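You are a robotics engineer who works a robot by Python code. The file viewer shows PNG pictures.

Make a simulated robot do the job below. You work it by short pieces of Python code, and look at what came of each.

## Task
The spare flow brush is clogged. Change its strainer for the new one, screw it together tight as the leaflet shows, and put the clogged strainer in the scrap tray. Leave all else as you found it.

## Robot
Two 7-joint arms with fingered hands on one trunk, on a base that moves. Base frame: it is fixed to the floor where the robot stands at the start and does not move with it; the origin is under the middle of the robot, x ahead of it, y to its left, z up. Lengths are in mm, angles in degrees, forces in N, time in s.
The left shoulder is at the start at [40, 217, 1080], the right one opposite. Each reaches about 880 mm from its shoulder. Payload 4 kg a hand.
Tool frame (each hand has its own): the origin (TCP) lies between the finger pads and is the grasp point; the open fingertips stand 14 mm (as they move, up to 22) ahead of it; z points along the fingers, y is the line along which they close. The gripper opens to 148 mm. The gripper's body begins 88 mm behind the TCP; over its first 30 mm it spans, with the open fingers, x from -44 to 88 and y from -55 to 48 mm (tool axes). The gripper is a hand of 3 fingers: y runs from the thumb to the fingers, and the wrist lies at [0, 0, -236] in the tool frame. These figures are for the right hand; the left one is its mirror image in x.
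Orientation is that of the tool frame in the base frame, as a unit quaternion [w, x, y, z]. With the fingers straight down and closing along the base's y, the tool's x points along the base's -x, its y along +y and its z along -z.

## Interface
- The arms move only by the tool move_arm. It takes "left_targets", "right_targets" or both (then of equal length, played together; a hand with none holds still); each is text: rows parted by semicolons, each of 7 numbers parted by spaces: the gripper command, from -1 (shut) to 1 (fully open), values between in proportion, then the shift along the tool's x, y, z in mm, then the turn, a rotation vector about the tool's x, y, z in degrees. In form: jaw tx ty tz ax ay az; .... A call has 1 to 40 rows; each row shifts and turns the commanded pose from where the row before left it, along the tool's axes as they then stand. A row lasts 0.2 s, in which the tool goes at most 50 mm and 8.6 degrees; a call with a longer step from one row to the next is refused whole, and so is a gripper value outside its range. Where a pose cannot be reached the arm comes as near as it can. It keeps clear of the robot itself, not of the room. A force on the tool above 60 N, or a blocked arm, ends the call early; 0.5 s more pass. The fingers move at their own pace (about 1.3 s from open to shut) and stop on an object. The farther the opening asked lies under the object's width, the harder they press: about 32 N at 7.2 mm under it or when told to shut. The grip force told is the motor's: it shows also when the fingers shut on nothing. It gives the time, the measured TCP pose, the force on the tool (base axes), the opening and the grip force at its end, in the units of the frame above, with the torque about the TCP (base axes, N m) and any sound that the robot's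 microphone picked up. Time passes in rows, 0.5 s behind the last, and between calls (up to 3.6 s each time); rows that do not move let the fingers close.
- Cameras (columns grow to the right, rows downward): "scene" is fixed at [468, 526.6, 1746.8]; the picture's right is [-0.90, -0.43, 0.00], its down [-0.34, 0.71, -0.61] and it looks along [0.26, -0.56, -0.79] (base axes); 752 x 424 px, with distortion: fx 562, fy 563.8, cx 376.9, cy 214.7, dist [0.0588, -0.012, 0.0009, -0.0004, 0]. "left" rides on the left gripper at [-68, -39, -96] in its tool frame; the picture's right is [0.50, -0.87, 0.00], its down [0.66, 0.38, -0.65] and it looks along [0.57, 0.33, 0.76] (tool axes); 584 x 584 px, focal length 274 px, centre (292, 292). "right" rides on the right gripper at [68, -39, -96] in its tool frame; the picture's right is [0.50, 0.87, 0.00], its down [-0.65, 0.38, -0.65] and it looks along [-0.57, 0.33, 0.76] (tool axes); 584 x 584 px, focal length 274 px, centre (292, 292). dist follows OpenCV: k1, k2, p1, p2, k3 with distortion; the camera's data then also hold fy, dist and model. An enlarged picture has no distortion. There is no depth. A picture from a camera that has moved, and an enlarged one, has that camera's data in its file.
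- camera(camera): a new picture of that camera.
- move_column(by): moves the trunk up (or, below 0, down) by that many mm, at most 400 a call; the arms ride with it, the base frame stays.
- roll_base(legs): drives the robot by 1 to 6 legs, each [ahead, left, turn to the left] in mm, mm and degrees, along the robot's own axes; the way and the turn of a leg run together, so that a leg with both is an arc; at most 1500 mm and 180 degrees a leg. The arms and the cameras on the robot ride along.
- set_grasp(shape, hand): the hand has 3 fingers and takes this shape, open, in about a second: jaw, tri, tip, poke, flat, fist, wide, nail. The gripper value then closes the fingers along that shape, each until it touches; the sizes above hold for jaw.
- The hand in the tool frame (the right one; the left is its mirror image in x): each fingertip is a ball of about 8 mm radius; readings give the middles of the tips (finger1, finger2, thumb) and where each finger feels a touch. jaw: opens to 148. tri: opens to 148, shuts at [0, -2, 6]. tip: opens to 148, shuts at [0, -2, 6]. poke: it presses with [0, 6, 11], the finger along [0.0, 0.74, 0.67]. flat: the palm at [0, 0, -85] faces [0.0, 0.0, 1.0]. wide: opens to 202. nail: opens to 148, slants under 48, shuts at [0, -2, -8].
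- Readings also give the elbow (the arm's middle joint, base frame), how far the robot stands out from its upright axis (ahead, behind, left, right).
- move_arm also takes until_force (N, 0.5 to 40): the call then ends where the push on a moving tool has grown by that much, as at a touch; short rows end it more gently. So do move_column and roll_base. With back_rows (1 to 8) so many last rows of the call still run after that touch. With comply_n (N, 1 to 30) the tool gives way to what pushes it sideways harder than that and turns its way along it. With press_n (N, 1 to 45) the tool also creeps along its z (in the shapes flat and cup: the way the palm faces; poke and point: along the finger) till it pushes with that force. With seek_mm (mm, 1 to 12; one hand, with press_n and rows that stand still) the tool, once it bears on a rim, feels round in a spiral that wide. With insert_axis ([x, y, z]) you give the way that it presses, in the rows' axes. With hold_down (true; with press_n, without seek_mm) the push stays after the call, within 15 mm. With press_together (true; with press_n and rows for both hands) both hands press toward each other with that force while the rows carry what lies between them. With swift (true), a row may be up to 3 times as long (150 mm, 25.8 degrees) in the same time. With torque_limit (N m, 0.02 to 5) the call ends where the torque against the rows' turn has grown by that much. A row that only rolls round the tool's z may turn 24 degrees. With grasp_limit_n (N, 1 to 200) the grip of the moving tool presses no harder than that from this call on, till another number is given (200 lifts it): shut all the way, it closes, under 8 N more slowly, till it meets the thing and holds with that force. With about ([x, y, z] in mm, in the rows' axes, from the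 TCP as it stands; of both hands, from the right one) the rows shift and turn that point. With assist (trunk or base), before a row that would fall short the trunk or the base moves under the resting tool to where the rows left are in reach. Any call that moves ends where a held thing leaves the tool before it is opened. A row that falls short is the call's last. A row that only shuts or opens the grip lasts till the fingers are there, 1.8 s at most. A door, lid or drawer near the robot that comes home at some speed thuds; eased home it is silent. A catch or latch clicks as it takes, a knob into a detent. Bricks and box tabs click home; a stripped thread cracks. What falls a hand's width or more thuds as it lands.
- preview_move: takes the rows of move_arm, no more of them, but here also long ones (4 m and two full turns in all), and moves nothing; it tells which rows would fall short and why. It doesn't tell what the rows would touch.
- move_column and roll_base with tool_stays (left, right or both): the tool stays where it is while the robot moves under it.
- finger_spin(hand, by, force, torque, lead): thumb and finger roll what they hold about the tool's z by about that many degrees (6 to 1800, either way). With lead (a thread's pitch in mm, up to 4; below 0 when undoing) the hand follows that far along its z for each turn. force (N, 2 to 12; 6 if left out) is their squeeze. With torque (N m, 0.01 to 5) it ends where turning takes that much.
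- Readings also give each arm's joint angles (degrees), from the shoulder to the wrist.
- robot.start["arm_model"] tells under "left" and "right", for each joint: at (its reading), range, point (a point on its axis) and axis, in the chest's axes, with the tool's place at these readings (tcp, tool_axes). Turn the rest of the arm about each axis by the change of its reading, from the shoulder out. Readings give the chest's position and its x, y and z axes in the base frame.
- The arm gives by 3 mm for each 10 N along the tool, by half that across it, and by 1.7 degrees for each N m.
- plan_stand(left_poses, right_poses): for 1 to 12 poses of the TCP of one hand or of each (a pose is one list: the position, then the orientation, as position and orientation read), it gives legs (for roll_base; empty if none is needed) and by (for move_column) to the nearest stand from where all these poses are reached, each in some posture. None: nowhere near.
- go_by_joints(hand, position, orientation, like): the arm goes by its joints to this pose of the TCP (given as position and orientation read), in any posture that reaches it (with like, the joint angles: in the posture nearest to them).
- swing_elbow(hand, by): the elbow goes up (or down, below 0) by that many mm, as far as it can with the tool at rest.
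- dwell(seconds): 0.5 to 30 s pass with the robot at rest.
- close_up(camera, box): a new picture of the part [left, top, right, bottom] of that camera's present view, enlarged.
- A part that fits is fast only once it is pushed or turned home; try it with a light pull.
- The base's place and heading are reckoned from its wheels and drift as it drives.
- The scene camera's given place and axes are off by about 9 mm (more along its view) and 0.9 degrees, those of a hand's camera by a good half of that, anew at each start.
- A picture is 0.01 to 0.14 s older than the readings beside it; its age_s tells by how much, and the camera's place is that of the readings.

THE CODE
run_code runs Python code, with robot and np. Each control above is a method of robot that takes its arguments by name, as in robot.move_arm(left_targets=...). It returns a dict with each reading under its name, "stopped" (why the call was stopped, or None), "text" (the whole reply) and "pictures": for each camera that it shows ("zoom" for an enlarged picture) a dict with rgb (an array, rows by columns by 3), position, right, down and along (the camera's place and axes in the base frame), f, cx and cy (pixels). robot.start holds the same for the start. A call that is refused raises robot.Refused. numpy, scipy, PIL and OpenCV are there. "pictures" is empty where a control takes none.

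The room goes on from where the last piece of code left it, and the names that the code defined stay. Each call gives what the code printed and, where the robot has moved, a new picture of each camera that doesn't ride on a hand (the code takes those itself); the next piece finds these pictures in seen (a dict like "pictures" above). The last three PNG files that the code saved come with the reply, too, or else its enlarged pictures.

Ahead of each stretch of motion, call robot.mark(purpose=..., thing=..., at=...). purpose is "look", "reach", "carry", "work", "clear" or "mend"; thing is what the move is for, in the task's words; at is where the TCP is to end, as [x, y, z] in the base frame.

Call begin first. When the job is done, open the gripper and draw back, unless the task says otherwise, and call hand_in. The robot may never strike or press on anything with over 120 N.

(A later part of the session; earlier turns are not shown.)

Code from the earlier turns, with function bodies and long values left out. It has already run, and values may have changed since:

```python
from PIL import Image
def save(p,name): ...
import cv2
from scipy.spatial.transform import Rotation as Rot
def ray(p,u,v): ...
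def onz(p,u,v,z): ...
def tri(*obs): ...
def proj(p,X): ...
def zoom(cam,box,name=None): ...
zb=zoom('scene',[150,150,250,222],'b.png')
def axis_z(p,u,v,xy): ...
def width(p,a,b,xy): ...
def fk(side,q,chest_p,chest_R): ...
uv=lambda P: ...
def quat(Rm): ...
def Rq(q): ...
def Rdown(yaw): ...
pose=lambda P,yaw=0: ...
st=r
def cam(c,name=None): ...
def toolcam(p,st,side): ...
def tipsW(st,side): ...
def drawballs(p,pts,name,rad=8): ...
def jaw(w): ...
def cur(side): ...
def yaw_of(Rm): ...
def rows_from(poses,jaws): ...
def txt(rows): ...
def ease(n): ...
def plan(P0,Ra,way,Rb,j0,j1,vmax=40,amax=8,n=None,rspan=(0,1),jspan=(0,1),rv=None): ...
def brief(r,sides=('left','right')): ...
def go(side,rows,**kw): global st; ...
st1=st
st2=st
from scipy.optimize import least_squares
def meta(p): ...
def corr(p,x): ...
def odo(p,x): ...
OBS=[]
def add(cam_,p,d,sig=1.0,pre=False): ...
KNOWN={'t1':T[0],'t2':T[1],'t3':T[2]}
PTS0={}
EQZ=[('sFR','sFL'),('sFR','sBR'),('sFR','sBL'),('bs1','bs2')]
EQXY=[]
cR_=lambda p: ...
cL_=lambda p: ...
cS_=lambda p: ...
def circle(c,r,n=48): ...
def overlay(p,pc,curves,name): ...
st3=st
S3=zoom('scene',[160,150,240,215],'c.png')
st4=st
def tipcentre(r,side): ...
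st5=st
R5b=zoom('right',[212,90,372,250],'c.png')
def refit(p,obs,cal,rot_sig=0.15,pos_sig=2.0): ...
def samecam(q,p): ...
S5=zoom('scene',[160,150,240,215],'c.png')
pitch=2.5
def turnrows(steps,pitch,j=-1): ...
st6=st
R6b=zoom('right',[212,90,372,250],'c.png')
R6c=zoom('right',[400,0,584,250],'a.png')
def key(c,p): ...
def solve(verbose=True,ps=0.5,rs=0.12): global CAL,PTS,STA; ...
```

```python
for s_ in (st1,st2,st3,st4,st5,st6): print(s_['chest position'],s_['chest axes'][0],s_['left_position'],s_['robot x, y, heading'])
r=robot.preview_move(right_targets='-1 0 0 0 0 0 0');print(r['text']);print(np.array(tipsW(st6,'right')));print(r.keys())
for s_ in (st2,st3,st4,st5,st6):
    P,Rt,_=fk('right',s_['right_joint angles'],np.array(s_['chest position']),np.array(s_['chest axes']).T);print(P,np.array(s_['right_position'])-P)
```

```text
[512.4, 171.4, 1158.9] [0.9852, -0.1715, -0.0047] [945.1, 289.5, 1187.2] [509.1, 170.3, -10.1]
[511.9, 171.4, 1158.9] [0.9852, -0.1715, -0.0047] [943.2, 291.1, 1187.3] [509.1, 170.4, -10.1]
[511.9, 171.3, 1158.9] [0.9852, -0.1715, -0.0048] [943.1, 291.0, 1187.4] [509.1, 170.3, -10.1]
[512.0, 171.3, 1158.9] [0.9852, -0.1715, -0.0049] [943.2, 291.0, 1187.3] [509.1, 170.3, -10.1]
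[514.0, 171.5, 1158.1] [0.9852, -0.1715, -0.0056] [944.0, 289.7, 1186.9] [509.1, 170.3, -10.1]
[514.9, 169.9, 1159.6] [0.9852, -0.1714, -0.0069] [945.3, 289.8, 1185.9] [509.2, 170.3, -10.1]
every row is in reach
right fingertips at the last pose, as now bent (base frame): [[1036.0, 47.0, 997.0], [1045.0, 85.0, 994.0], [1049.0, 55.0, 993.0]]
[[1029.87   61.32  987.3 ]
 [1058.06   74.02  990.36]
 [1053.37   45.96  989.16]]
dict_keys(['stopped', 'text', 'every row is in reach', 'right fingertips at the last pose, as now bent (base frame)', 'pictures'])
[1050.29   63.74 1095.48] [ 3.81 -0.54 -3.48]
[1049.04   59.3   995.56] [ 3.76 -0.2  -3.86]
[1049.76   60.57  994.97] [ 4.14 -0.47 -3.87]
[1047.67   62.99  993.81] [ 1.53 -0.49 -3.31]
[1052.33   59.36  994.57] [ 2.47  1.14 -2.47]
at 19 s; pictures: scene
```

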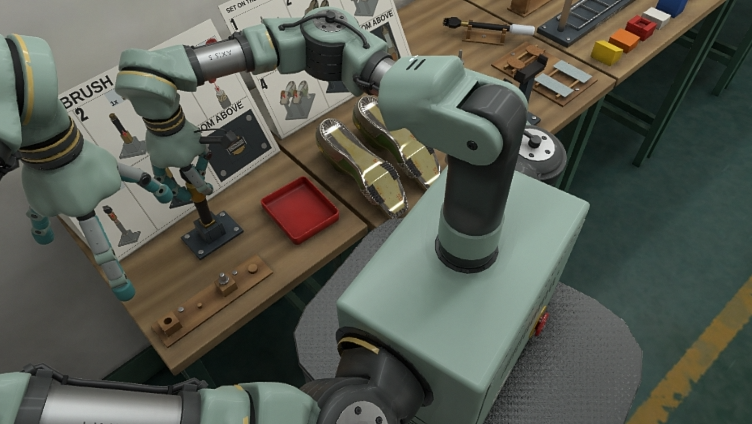

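```python
robot.mark(purpose='work',thing='head of the spare flow brush',at=[1050.7,60.6,992])
r=robot.set_grasp(shape='tip',hand='right');st=r;brief(r,('right',))
P,Ra=cur('right')
rows=plan(P,Ra,[[1050.7,60.6,992]],Rdown(yaw_of(Ra)),1,jaw(42),n=5)
go('right',rows); st7=st
R7=cam('right','a.png');R7a=zoom('right',[212,200,372,360],'b.png');R7b=zoom('right',[212,90,372,250],'c.png')
```

```text
t 19.9 stopped None
right [1049.7, 63.4, 993.2] yaw -6.0 z [-0.002, 0.0001, -1.0] F [0.0, 1.1, -1.0] T [-0.01, 0.05, -0.01] w 138.3 g 0.1
  tips [[67.0, 37.4, 7.7], [-64.3, 38.0, 9.3], [-0.7, -79.1, 7.1]] q [98.0, 10.0, -89.8, 73.8, -121.0, 114.7, 112.1]
t 24.5 stopped None
right [1050.3, 61.8, 992.4] yaw -6.1 z [-0.002, 0.0001, -1.0] F [-0.1, 0.5, 0.3] T [-0.01, 0.03, 0.04] w 42.4 g 0.2
  tips [[24.9, 15.4, 6.4], [-26.4, 14.1, 5.7], [0.6, -28.8, 5.5]] q [97.8, 10.3, -89.9, 73.9, -121.1, 114.5, 112.0]
  > right joints allow a turn about the tool's z of: [80.0, -280.0]
at 24 s; pictures: scene, a.png, b.png, c.png
```

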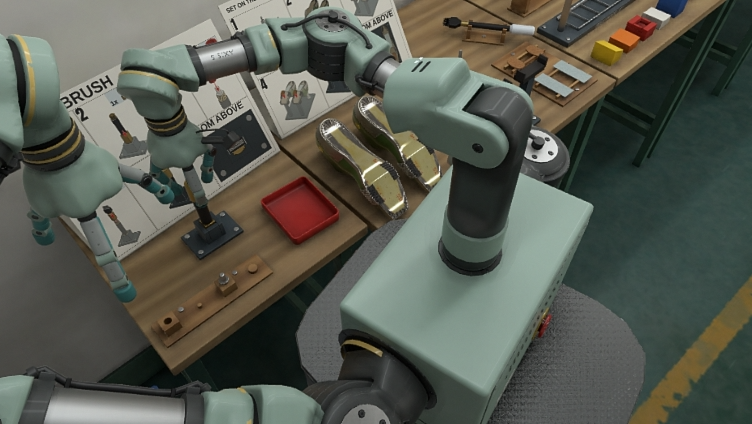

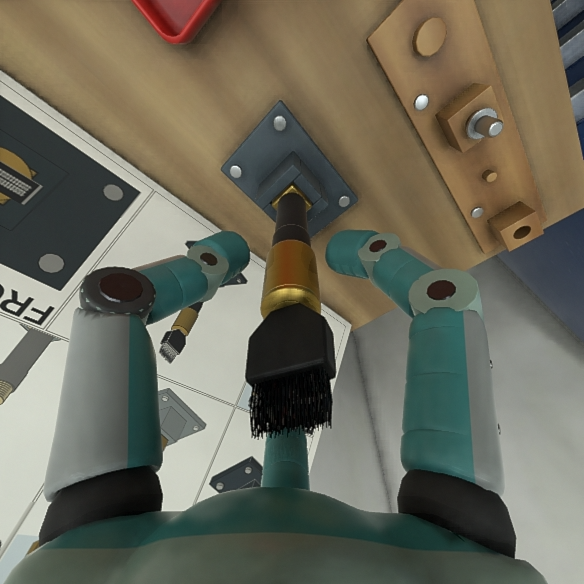

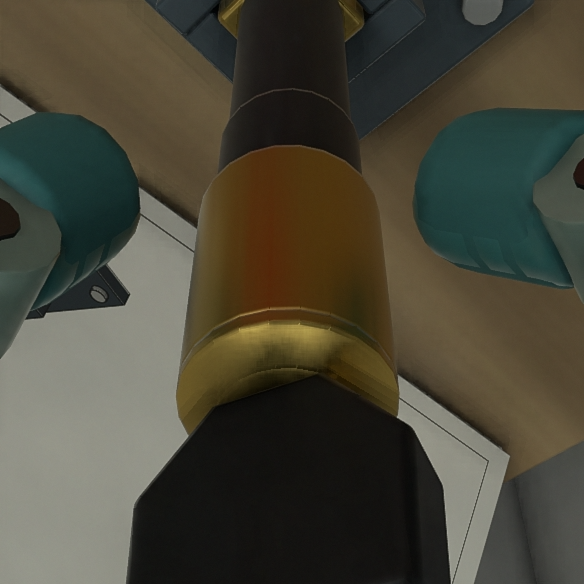

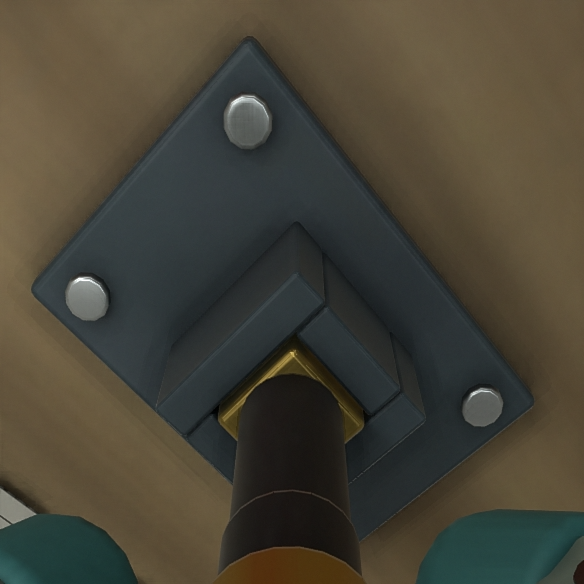

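```python
S7=zoom('scene',[160,150,240,215])
r=robot.finger_spin(hand='right',by=-360,force=5,lead=-2.5);st=r;brief(r,('right',));st8=st
R8=cam('right','a.png');R8a=zoom('right',[212,200,372,360],'b.png');S8=zoom('scene',[160,150,240,215],'c.png')
```

```text
t 50.1 stopped None
right [1049.6, 61.7, 994.1] yaw 173.9 z [0.0023, 0.0059, -1.0] F [0.3, 0.7, 0.5] T [0.0, 0.02, 0.0] w 31.4 g 0.0
  tips [[20.3, 11.5, 6.0], [-20.5, 12.9, 6.1], [0.6, -23.4, 6.1]] q [107.6, 9.2, -106.9, 74.5, -99.2, 97.6, -62.3]
  > left_mean force: [-0.04, -0.03, -0.03]
  > right_mean force: [0.19, 0.04, -0.53]
  > fingers rolled: -360.0
  > strokes: 3
at 50 s; pictures: scene, a.png, b.png, c.png
```

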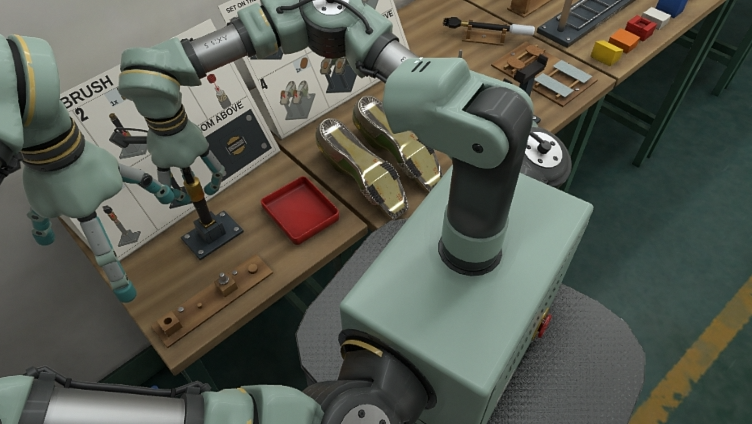

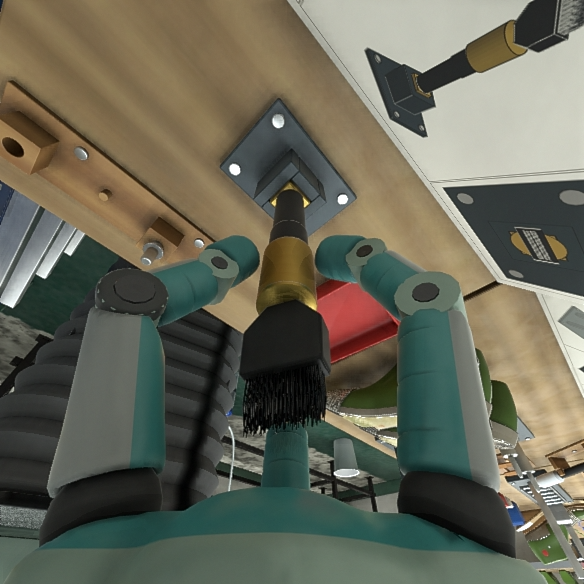

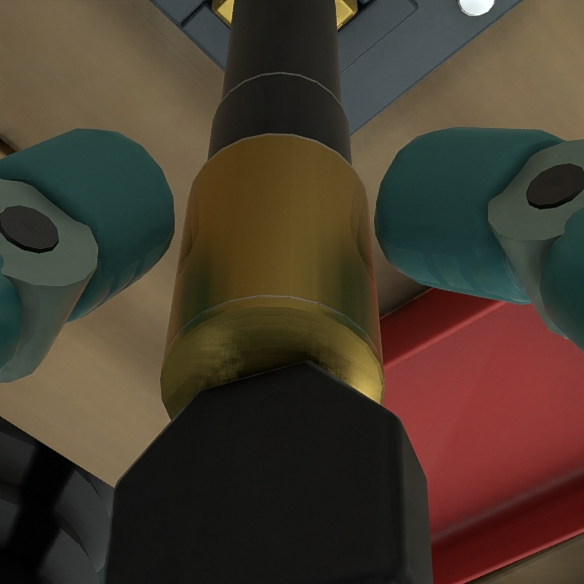

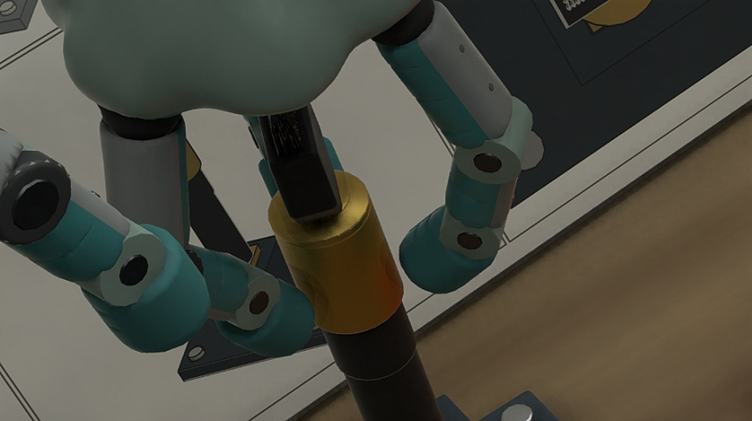

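```python
R8b=zoom('right',[212,90,372,250],'a.png');R8c=zoom('right',[0,90,220,290],'b.png')
for nm,p,pt in(('S3',S3,(368,340)),('S8',S8,(362,333))):
    print(nm,axis_z(cS_(p),*pt,[1050.7-13.3*0.78,60.5+13.3*0.62]))
# side by side of the sleeve's lower edge
im=np.hstack([p['rgb'][250:421,290:450] for p in (zb,S3,S7,S8)][1:]);Image.fromarray(im.astype('uint8')).resize((1440,513),Image.BICUBIC).save('c.png')
```

```text
S3 (array([1041.27,   69.9 ,  966.33]), np.float64(1065.282816963696))
S8 (array([1041.77,   70.53,  969.81]), np.float64(1062.7285160609708))
at 50 s; pictures: a.png, b.png, c.png
```

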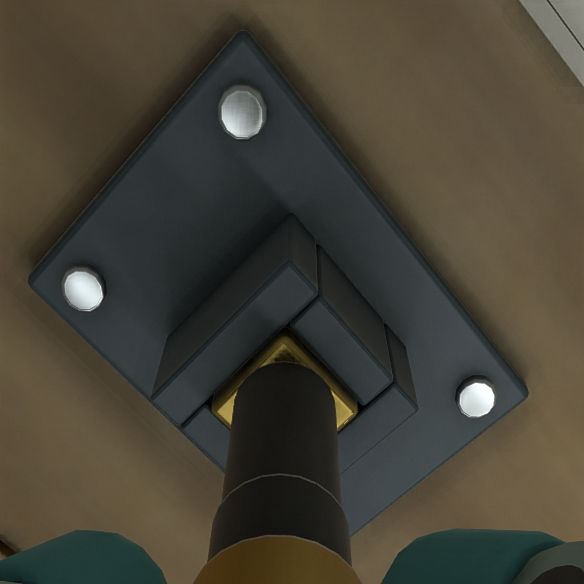

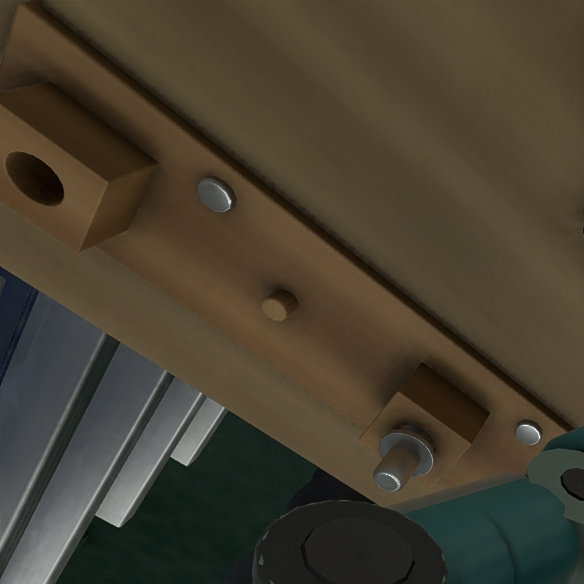

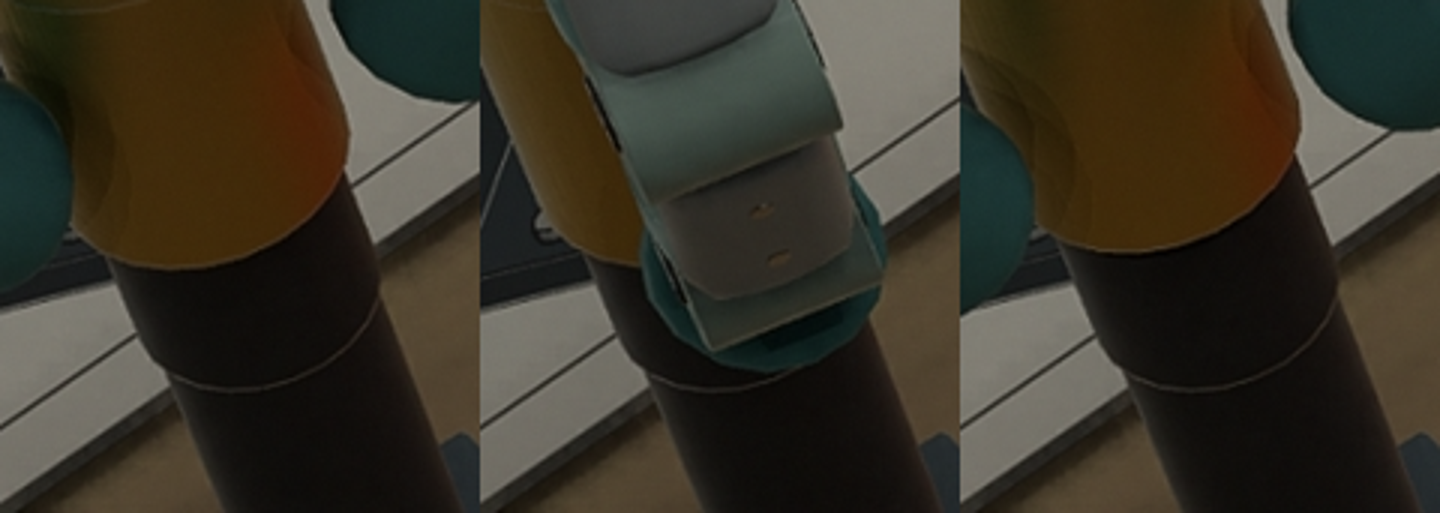

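```python
add('R',R7b,{'sFR':(247.5,121),'sFL':(482,407),'sBR':(87,298)},1.5)
add('R',R8b,{'sBL':(242,111),'sBR':(476,398),'sFL':(83.5,289)},1.5)
add('R',R8c,{'bs1':(528,434),'stem':(387,481),'speg':(275,308),'bs2':(213.5,195),'hole':(35,178)},1.2)
solve(2)
r=robot.preview_move(right_targets=txt([[jaw(40),0,0,0,0,0,20]]*12+[[jaw(40),0,0,0,0,0,-20]]*17));print(r['text'])
```

```text
cost 18.447238251675717 108
R [-0.49 -0.1  -0.27  2.75 -3.07 -6.17] [0.12 0.13 0.16 0.61 1.27 1.37]
L [-0.18  0.12 -0.01  0.29  1.53  0.12] [0.26 0.25 0.24 1.95 1.99 1.97]
S [ 0.36  0.15  0.68 -0.69 -1.33 -2.94] [0.2  0.23 0.3  3.94 3.78 4.03]
odo [ 7.15 -0.18 -0.55] [3.16 3.38 0.28]
bpeg [931.72 100.77 862.64] [0.58 0.59 1.97]
bs1 [959.72 120.63 857.42] [0.52 0.54 2.03]
bs2 [1003.81  223.62  857.43] [0.69 0.75 2.03]
hole [998.7  257.4  876.78] [0.76 0.86 2.05]
sBL [1089.43   88.24  859.39] [0.46 0.43 2.04]
sBR [1058.03   14.76  859.41] [0.42 0.43 2.04]
sFL [1043.64  107.84  859.41] [0.42 0.43 2.04]
sFR [1012.12   34.24  859.41] [0.41 0.42 2.04]
speg [976.22 204.83 862.01] [0.66 0.72 2.06]
stem [954.4  153.37 900.87] [0.58 0.61 1.92]
['L', 1004.8, 239.8, 1282.9] [-0.02  0.01 -0.    0.01  0.04  0.  ]
['R', 282.4, -191.4, 1256.0] [-0.07 -0.01 -0.   -0.02  0.07 -0.02]
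['R', 754.1, -67.0, 1335.5] [-0.05  0.02  0.01  0.04  0.11 -0.01]
['R', 980.4, 27.2, 1087.0] [ 0.03  0.06  0.01  0.2  -0.05 -0.22]
['R', 983.8, 25.2, 1085.6] [-0.04 -0.11 -0.02 -0.36 -0.02  0.42]
['R', 986.9, 108.0, 1087.6] [ 0.01 -0.07 -0.03 -0.31 -0.05 -0.04]
['R', 987.5, 102.0, 1188.5] [ 0.07 -0.05 -0.02 -0.15 -0.25  0.05]
['R', 988.8, 103.7, 1087.6] [-0.    0.11  0.04  0.46  0.04 -0.18]
['R', 1121.1, 92.9, 1090.5] [-0.01  0.04 -0.02  0.22  0.09 -0.16]
centre [1050.81   61.27  859.41]
every row is in reach
right fingertips at the last pose, as now bent (base frame): [[1061.0, 83.0, 988.0], [1064.0, 41.0, 988.0], [1026.0, 59.0, 988.0]]
at 50 s; pictures: scene
```

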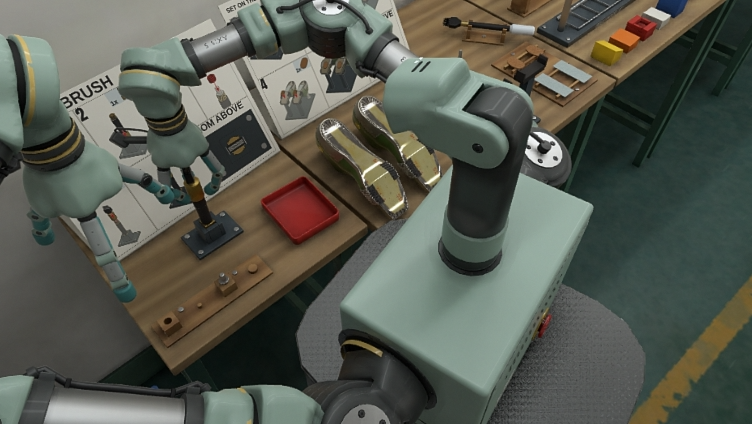

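```python
def split(total,mx=22):
    n=max(1,int(np.ceil(abs(total)/mx)))
    while True:
        s_=np.diff(ease(n))*total
        if np.abs(s_).max()<=mx: return list(s_)
        n+=1
AX=np.array([1050.8,61.3])
robot.mark(purpose='work',thing='head of the spare flow brush',at=[1050.8,61.3,997])
go('right',[[jaw(42),0,0,0,0,0,0]]+[[jaw(42),0,0,0,0,0,a] for a in split(230)])
P,Ra=cur('right'); print(AX-P[:2])
```

```text
t 54.0 stopped None
right [1049.9, 59.0, 994.0] yaw -56.1 z [-0.0009, -0.0018, -1.0] F [0.0, -1.1, 0.7] T [0.0, 0.01, 0.01] w 41.3 g 0.1
  tips [[25.7, 14.2, 5.4], [-24.6, 14.3, 6.1], [-0.4, -29.0, 5.3]] q [99.7, 10.4, -92.6, 74.2, -117.2, 111.7, 163.5]
  > right joints allow a turn about the tool's z of: [10.0, -340.0]
[0.9 2.3]
at 54 s; pictures: scene
```

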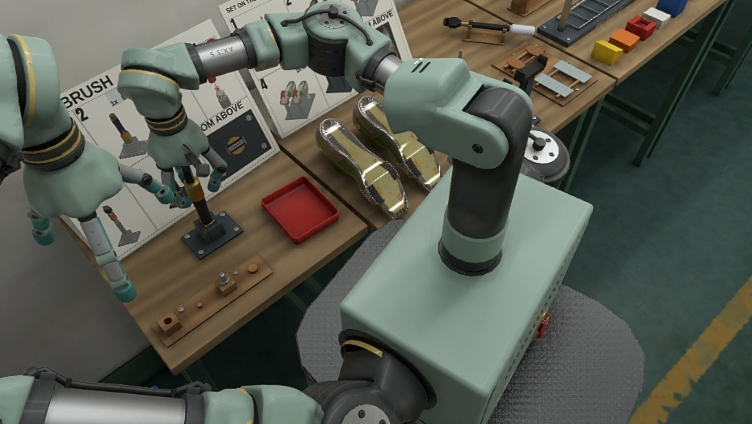

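```python
d=Ra.T@np.array([1.0,1.2,0])
go('right',[[jaw(34),*d,0,0,0],[-1,0,0,0,0,0,0]],grasp_limit_n=6); print(tipcentre(st,'right'))
try:
    go('right',turnrows(split(-330),3.0))
except robot.Refused as e: print('refused',e)
st9=st;print(tipcentre(st,'right'))
R9=cam('right','a.png');R9a=zoom('right',[212,150,372,310],'b.png');S9=zoom('scene',[160,150,240,215],'c.png')
```

```text
t 55.5 stopped None
right [1051.3, 62.9, 993.2] yaw -56.1 z [0.0, 0.0, -1.0] F [-0.4, -0.6, 0.2] T [0.02, 0.03, -0.02] w 20.9 g 4.3
  tips [[15.4, 9.2, 5.3], [-16.7, 10.0, 5.3], [-0.7, -18.9, 5.7]] q [99.7, 10.0, -92.7, 73.7, -117.2, 111.7, 163.4]
  > right_touch: [[9.6, 8.1, 5.8], [-12.2, 6.1, 5.8], [-1.3, -13.0, 5.1]]
  > right joints allow a turn about the tool's z of: [10.0, -330.0]
(array([-0.89, -0.13]), np.float64(18.77351680577751), array([1051.69,   62.09,  987.77]))
t 59.8 stopped None
right [1051.1, 62.6, 996.8] yaw -86.0 z [0.0054, 0.0087, -0.9999] F [-1.2, -0.1, -2.0] T [-0.03, 0.05, -0.03] w 20.3 g 6.2
  tips [[15.4, 9.2, 5.3], [-16.7, 10.0, 5.3], [-0.5, -17.9, 6.5]] q [109.7, 8.3, -110.3, 74.0, -94.6, 94.6, -162.4]
  > right_touch: [[9.5, 7.0, 6.0], [-12.4, 7.2, 5.6], [-1.0, -13.3, 6.3]]
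  > right joints allow a turn about the tool's z of: [340.0, 0.0]
(array([-0.88,  0.53]), np.float64(18.438781957148223), array([1051.72,   61.81,  991.1 ]))
at 60 s; pictures: scene, a.png, b.png, c.png
```

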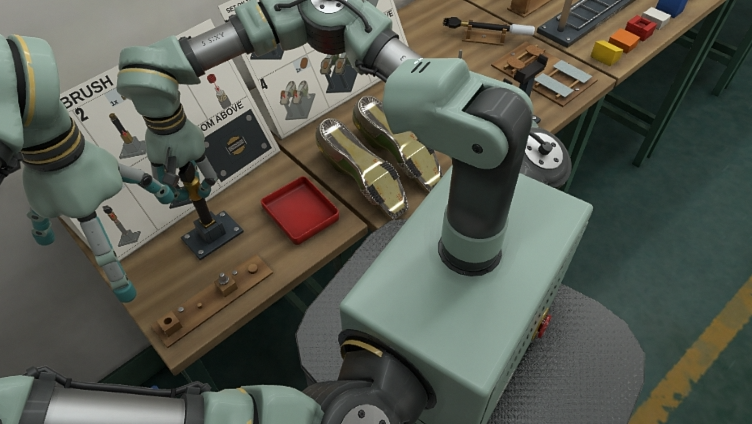

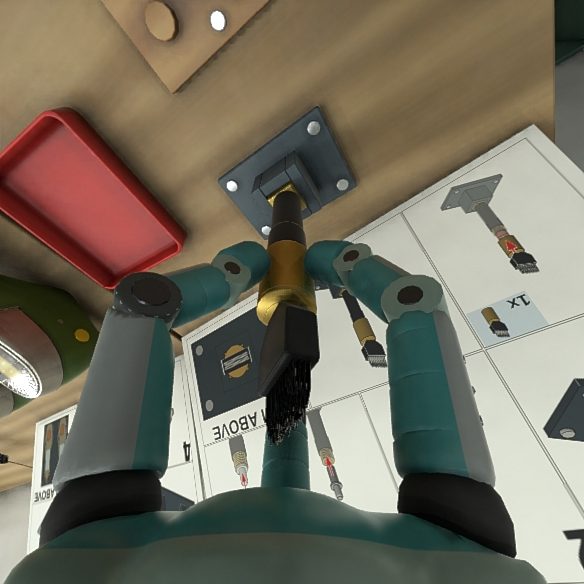

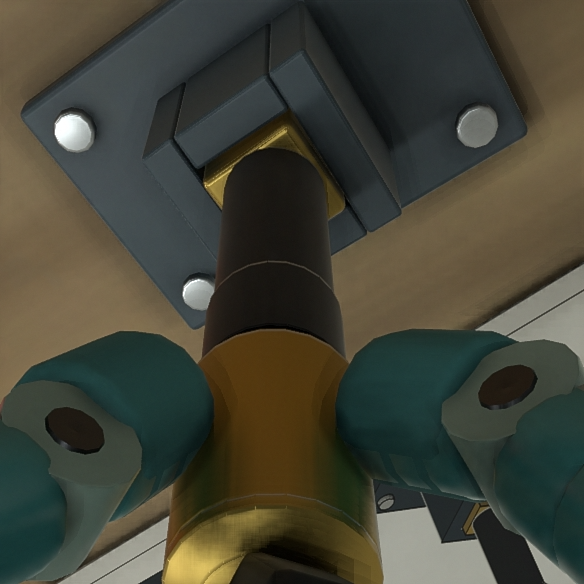

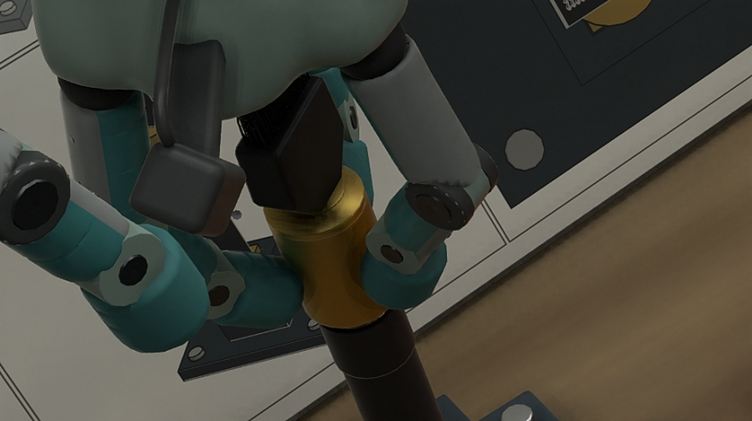

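```python
def edges(p):
    # luminance / colour profile down the handle in the scene zoom: sleeve's lower edge and collar line
    im=p['rgb'].astype(float);ys=np.arange(290,410);xs=355+(ys-335)*0.36
    prof=np.array([cv2.getRectSubPix(im.astype('float32'),(5,1),(float(x),float(y))).mean(1)[0] for x,y in zip(xs,ys)])
    g=prof[:,0]-prof[:,2];dg=np.diff(g);i=np.argmin(dg[:70]);w=np.clip(-dg[i-2:i+3],0,None);e1=ys[i]+.5+(w@np.arange(-2,3))/w.sum()
    l=prof.sum(1);j=np.argmax(l[75:])+75;w=np.clip(l[j-2:j+3]-np.median(l[75:]),0,None);e2=ys[j]+(w@np.arange(-2,3))/w.sum()
    return round(float(e1),2),round(float(e2),2)
print([edges(p) for p in(S3,S5,S8,S9)])
def stroke_back(total,w=42):
    return [[jaw(w),0,0,0,0,0,0]]+[[jaw(w),0,0,0,0,0,a] for a in split(total)]
go('right',stroke_back(330)+[[-1,0,0,0,0,0,0]],grasp_limit_n=6); print(tipcentre(st,'right'))
go('right',turnrows(split(-330),3.2)+[[-1,0,0,0,0,0,0]]*2)
st10=st;print(tipcentre(st,'right'))
R10a=zoom('right',[212,150,372,310],'b.png');S10=zoom('scene',[160,150,240,215],'c.png');print(edges(S10))
```

```text
[(338.44, 379.44), (341.41, 381.56), (332.84, 379.39), (327.77, 377.67)]
t 66.3 stopped None
right [1051.5, 61.4, 996.4] yaw -56.1 z [-0.0017, 0.0054, -1.0] F [-0.2, -0.2, 0.1] T [-0.02, 0.0, 0.03] w 20.3 g 6.3
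  tips [[16.1, 9.9, 6.6], [-16.7, 10.0, 5.3], [-0.5, -17.9, 6.5]] q [99.7, 10.2, -92.8, 73.8, -116.7, 111.3, 163.4]
  > right_touch: [[12.2, 6.1, 5.9], [-11.9, 6.3, 5.4], [-0.8, -12.3, 5.3]]
  > right joints allow a turn about the tool's z of: [10.0, -330.0]
(array([-0.33,  0.85]), np.float64(18.754042426392314), array([1052.38,   61.64,  990.27]))
t 70.5 stopped None
right [1052.0, 62.2, 999.0] yaw -86.0 z [-0.0031, 0.0084, -1.0] F [0.5, -0.1, -1.5] T [-0.03, 0.02, -0.01] w 20.7 g 6.2
  tips [[17.2, 9.3, 7.0], [-15.9, 10.6, 6.2], [-0.5, -17.9, 6.5]] q [109.8, 8.2, -110.5, 73.7, -94.4, 94.9, -162.8]
  > left_mean force: [0.03, 0.22, -0.14]
  > right_mean force: [0.01, -0.18, -1.45]
  > right_touch: [[11.8, 4.3, 6.4], [-11.8, 6.2, 6.0], [0.3, -11.8, 6.9]]
  > right joints allow a turn about the tool's z of: [340.0, 0.0]
(array([0.3 , 0.94]), np.float64(18.857726766144502), array([1052.9 ,   62.62,  992.43]))
(330.32, 379.45)
at 70 s; pictures: scene, b.png, c.png
```

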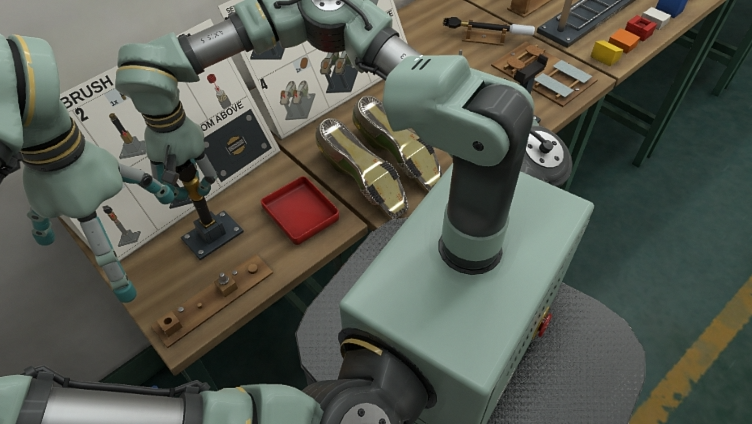

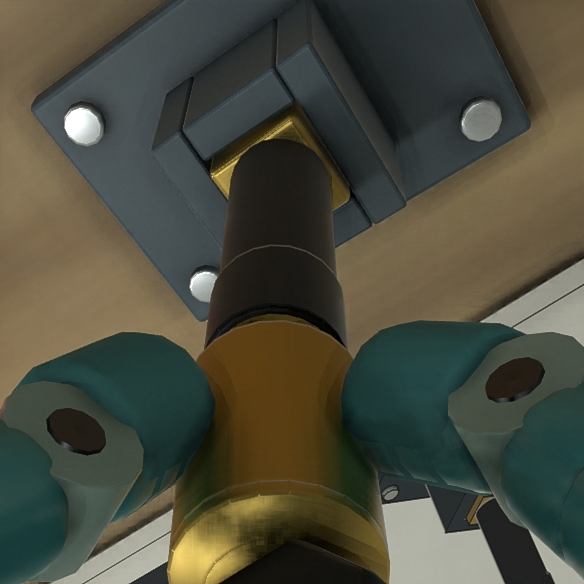

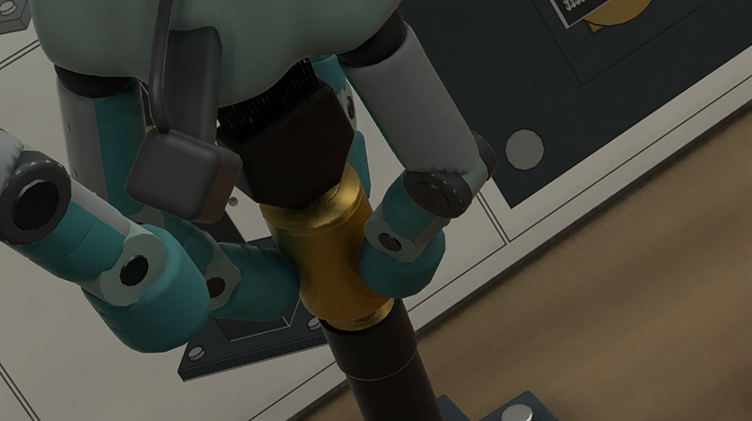

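```python
go('right',[[-1,0,0,-2,0,0,0]]*2+[[-1,0,0,0,0,0,0]]*2)
st11=st
R11a=zoom('right',[212,150,372,310],'b.png');S11=zoom('scene',[160,150,240,215],'c.png');print(edges(S11))
```

```text
t 71.4 stopped None
right [1051.7, 62.5, 1004.2] yaw -86.3 z [-0.0016, 0.007, -1.0] F [-0.1, 1.0, -0.8] T [0.01, -0.03, -0.01] w 20.6 g 5.3
  tips [[16.1, 6.5, 6.3], [-17.9, 10.3, 6.1], [-1.1, -16.9, 5.1]] q [110.1, 8.1, -110.5, 73.3, -94.2, 95.4, -163.1]
  > left_mean force: [-0.21, 0.25, 0.26]
  > right_mean force: [-0.16, 0.06, -0.34]
  > right_touch: [[9.9, 5.7, 5.8], [-13.2, 7.1, 5.8], [-0.7, -10.7, 6.4]]
  > right joints allow a turn about the tool's z of: [340.0, 0.0]
(329.66, 378.93)
at 71 s; pictures: scene, b.png, c.png
```

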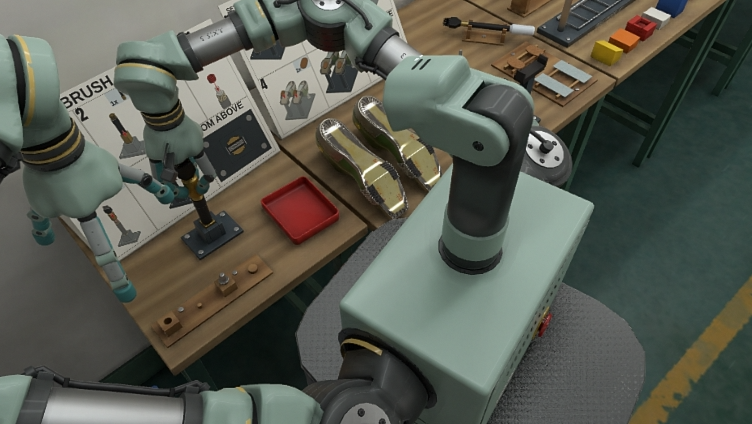

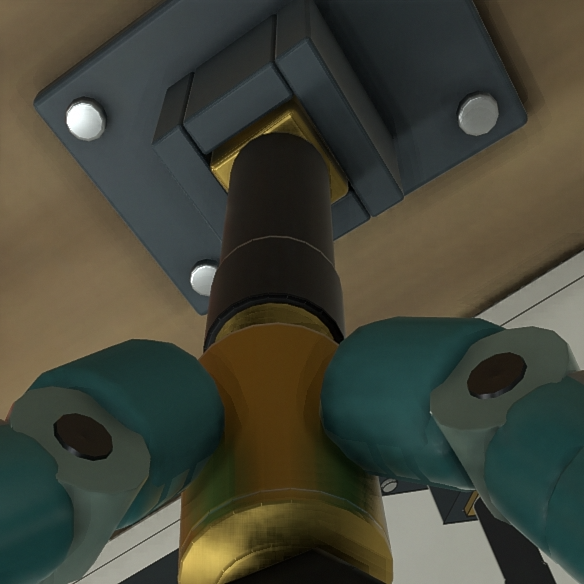

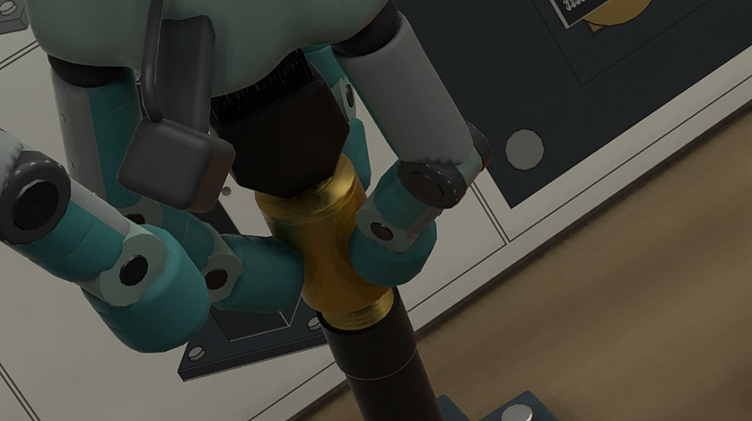

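```python
robot.mark(purpose='carry',thing='head of the spare flow brush',at=[1051,62,1044])
P,Ra=cur('right')
rows=plan(P,Ra,[P+np.array([-0.5,-0.6,42])],Ra,-1,-1,vmax=8)
go('right',rows,grasp_limit_n=5)
st12=st
R12=cam('right','a.png');R12a=zoom('right',[232,150,342,260],'b.png');S12=zoom('scene',[160,150,240,215],'c.png')
```

```text
t 73.5 stopped None
right [1051.3, 60.8, 1046.5] yaw -86.3 z [-0.0016, 0.007, -1.0] F [0.0, 0.0, -0.5] T [0.01, 0.02, 0.01] w 21.3 g 4.3
  tips [[15.8, 9.1, 5.8], [-17.9, 10.3, 6.1], [0.2, -15.9, 4.8]] q [114.2, 7.6, -110.1, 70.9, -92.4, 99.9, -167.0]
  > right_touch: [[9.6, 8.4, 5.1], [-14.1, 7.9, 5.5], [-2.1, -10.9, 5.3]]
  > right joints allow a turn about the tool's z of: [340.0, 0.0]
at 73 s; pictures: scene, a.png, b.png, c.png
```

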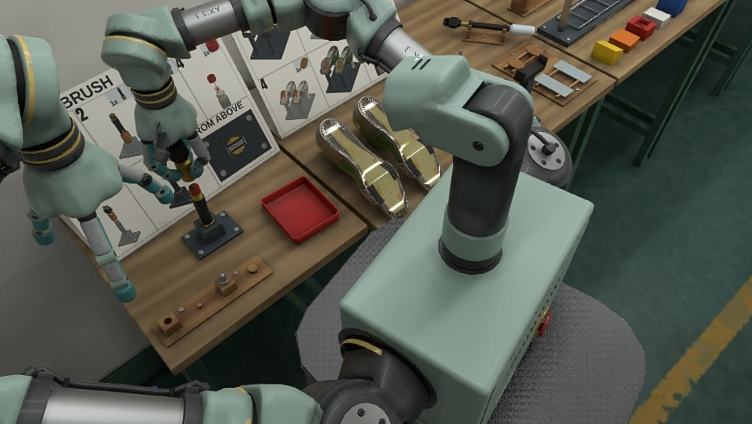

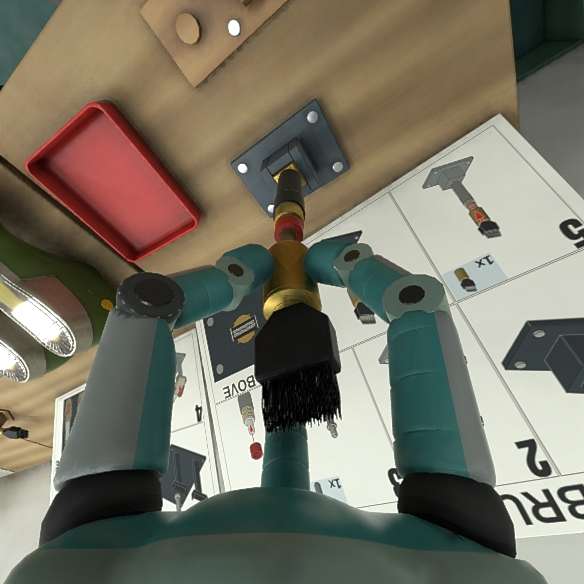

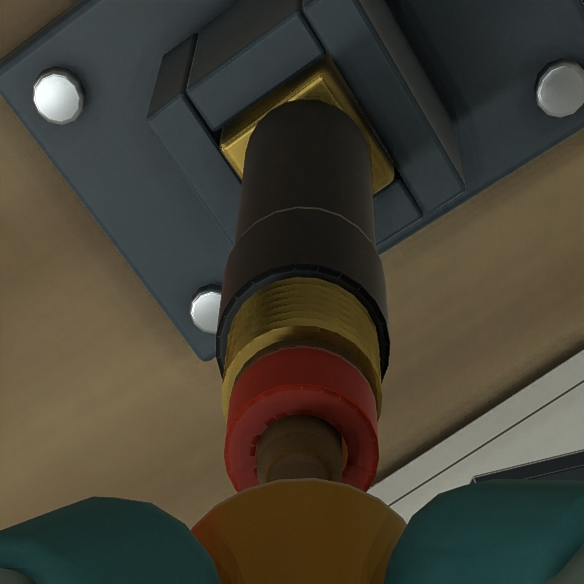

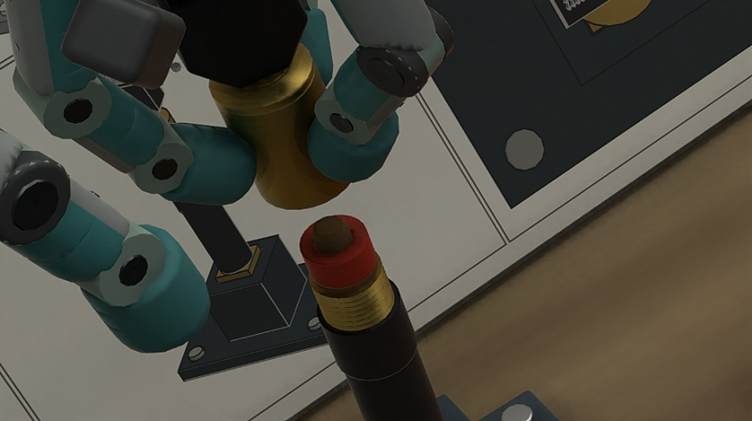

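```python
S12b=zoom('scene',[180,174,220,208],'c.png')
q=cS_(S12b)
print(S12b['f'])
ax=AX
cv=[circle([*ax,968],11.2),circle([*ax,980],9.8),circle([*ax,983],9),circle([*ax,993],9),circle([*ax,1000],3.5)]
overlay(S12b,q,cv,'a.png');overlay(R12a,cR_(R12a),cv,'b.png')
```

```text
7001.2
at 73 s; pictures: c.png, a.png, b.png
```

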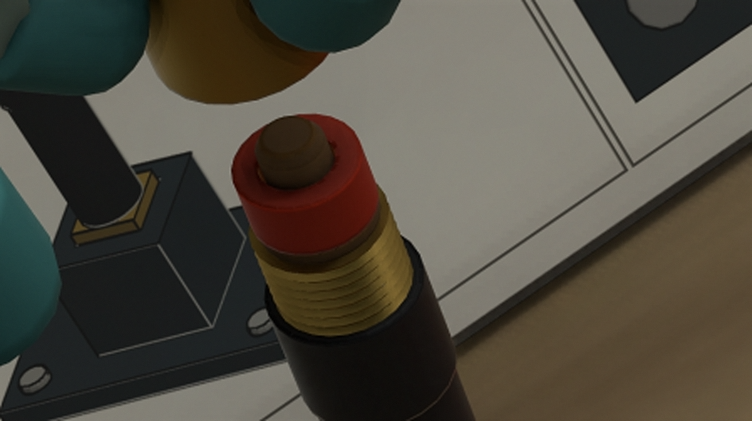

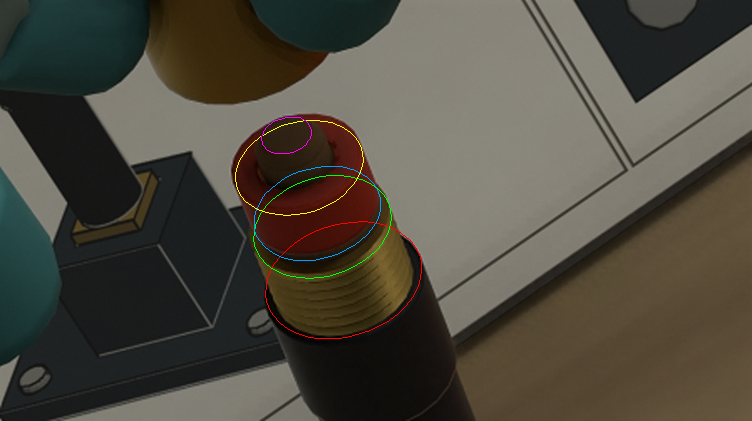

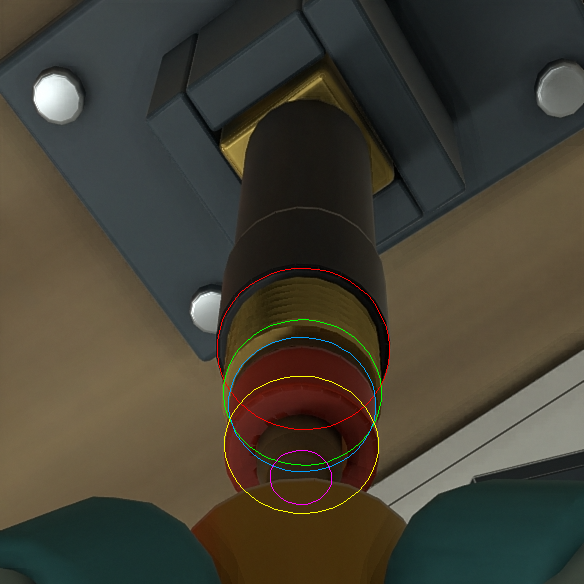

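```python
r=robot.set_grasp(shape='tip',hand='left');st=r
PR,RR=cur('right');PL,RL=cur('left');print(PR,PL)
n=13
rowsR=plan(PR,RR,[PR+np.array([-20,-60,40]),[935,-255,1090]],Rdown(-116),-1,-1,n=n)
rowsL=plan(PL,RL,[[1035,95,1150],[1050.8,61.3,1060]],Rdown(67),1,jaw(44),n=n)
for rr in(rowsR,rowsL):
    A=np.array(rr);print(np.linalg.norm(A[:,1:4],axis=1).max(),np.linalg.norm(A[:,4:7],axis=1).max())
def sim(P,Rm,rows):
    out=[]
    for r_ in rows:
        P=P+Rm@np.array(r_[1:4]);Rm=Rm@Rot.from_rotvec(np.radians(r_[4:7])).as_matrix();out.append(P)
    return np.array(out)
print(np.linalg.norm((sim(PR,RR,rowsR)-sim(PL,RL,rowsL))[:,:2],axis=1))
print(robot.preview_move(left_targets=txt(rowsL),right_targets=txt(rowsR))['text'])
```

```text
[1051.3   60.9 1046.5] [ 943.6  291.3 1186.4]
32.787077712444734 2.8662841401340424
28.19806772404489 7.371107045872164
[252.35 249.44 247.03 246.79 249.19 254.21 261.8  271.97 284.82 300.65
 317.1  329.85 336.83]
every row is in reach
left fingertips at the last pose, as now bent (base frame): [[1040.0, 141.0, 1056.0], [985.0, 10.0, 1055.0], [1126.0, 28.0, 1056.0]]
right fingertips at the last pose, as now bent (base frame): [[950.0, -244.0, 1084.0], [937.0, -275.0, 1084.0], [920.0, -247.0, 1085.0]]
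at 74 s; pictures: scene
```

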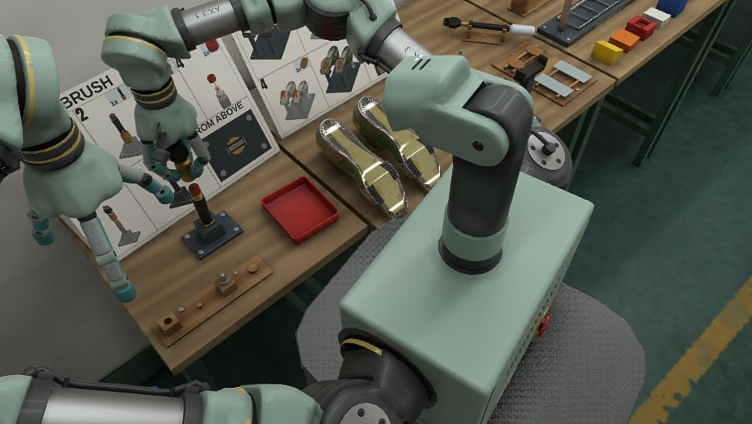

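```python
robot.mark(purpose='reach',thing='red ring on the clogged strainer',at=[1050.8,61.3,997])
r=robot.move_arm(left_targets=txt(rowsL),right_targets=txt(rowsR));st=r;brief(r);st13=st
L13=cam('left','a.png');L13a=zoom('left',[222,100,362,260],'b.png');R13=cam('right','c.png')
```

```text
t 78.3 stopped None
left [1050.1, 59.4, 1061.1] yaw 67.0 z [0.0017, 0.0011, -1.0] F [0.1, -0.5, 0.6] T [0.01, 0.01, 0.0] w 43.6 g 0.1
  tips [[-25.1, 14.0, 6.6], [26.2, 15.4, 5.8], [-0.2, -29.6, 5.7]] q [103.3, 4.1, -86.1, 65.3, -123.4, 123.9, 6.1]
right [934.2, -253.8, 1090.2] yaw -116.1 z [0.0042, -0.0068, -1.0] F [-0.3, -0.3, -1.8] T [-0.01, 0.0, -0.01] w 19.9 g 5.2
  tips [[14.8, 9.0, 7.0], [-17.9, 10.2, 5.4], [-0.2, -15.4, 6.1]] q [131.0, 49.6, -122.8, 92.0, -100.4, 108.8, -164.0]
  > right_touch: [[9.5, 6.5, 6.1], [-14.4, 6.4, 5.6], [-2.0, -10.5, 6.1]]
  > left joints allow a turn about the tool's z of: [180.0, -180.0]
  > right joints allow a turn about the tool's z of: [360.0, 0.0]
at 78 s; pictures: scene, a.png, b.png, c.png
```

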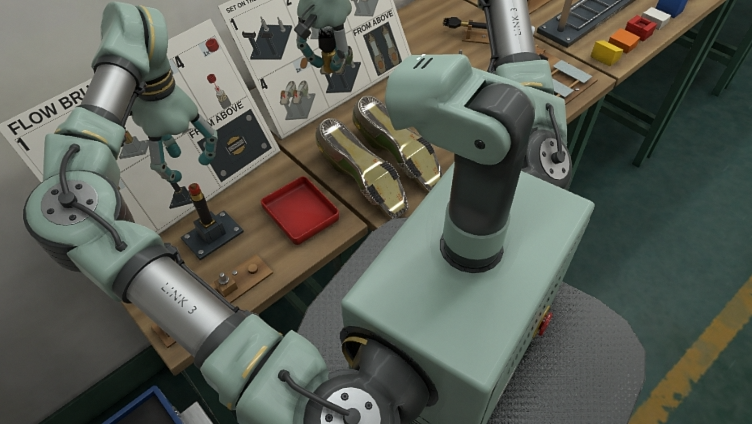

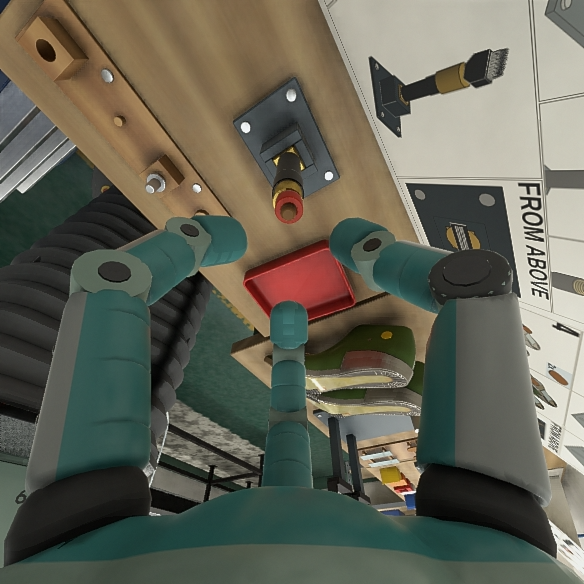

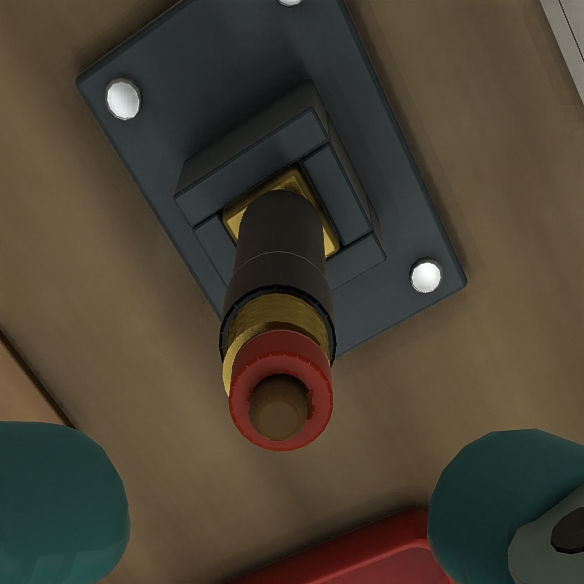

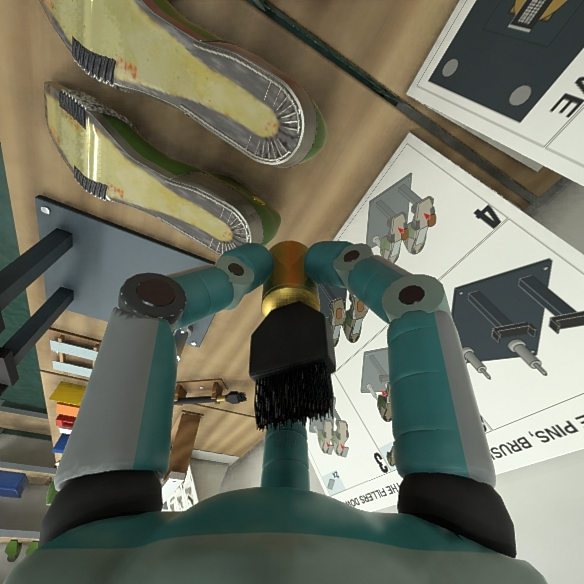

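```python
L13b=zoom('left',[222,70,362,210],'a.png');L13c=zoom('left',[20,20,220,220],'b.png');S13=zoom('scene',[150,120,240,210],'c.png')
```

```text
at 78 s; pictures: a.png, b.png, c.png
```

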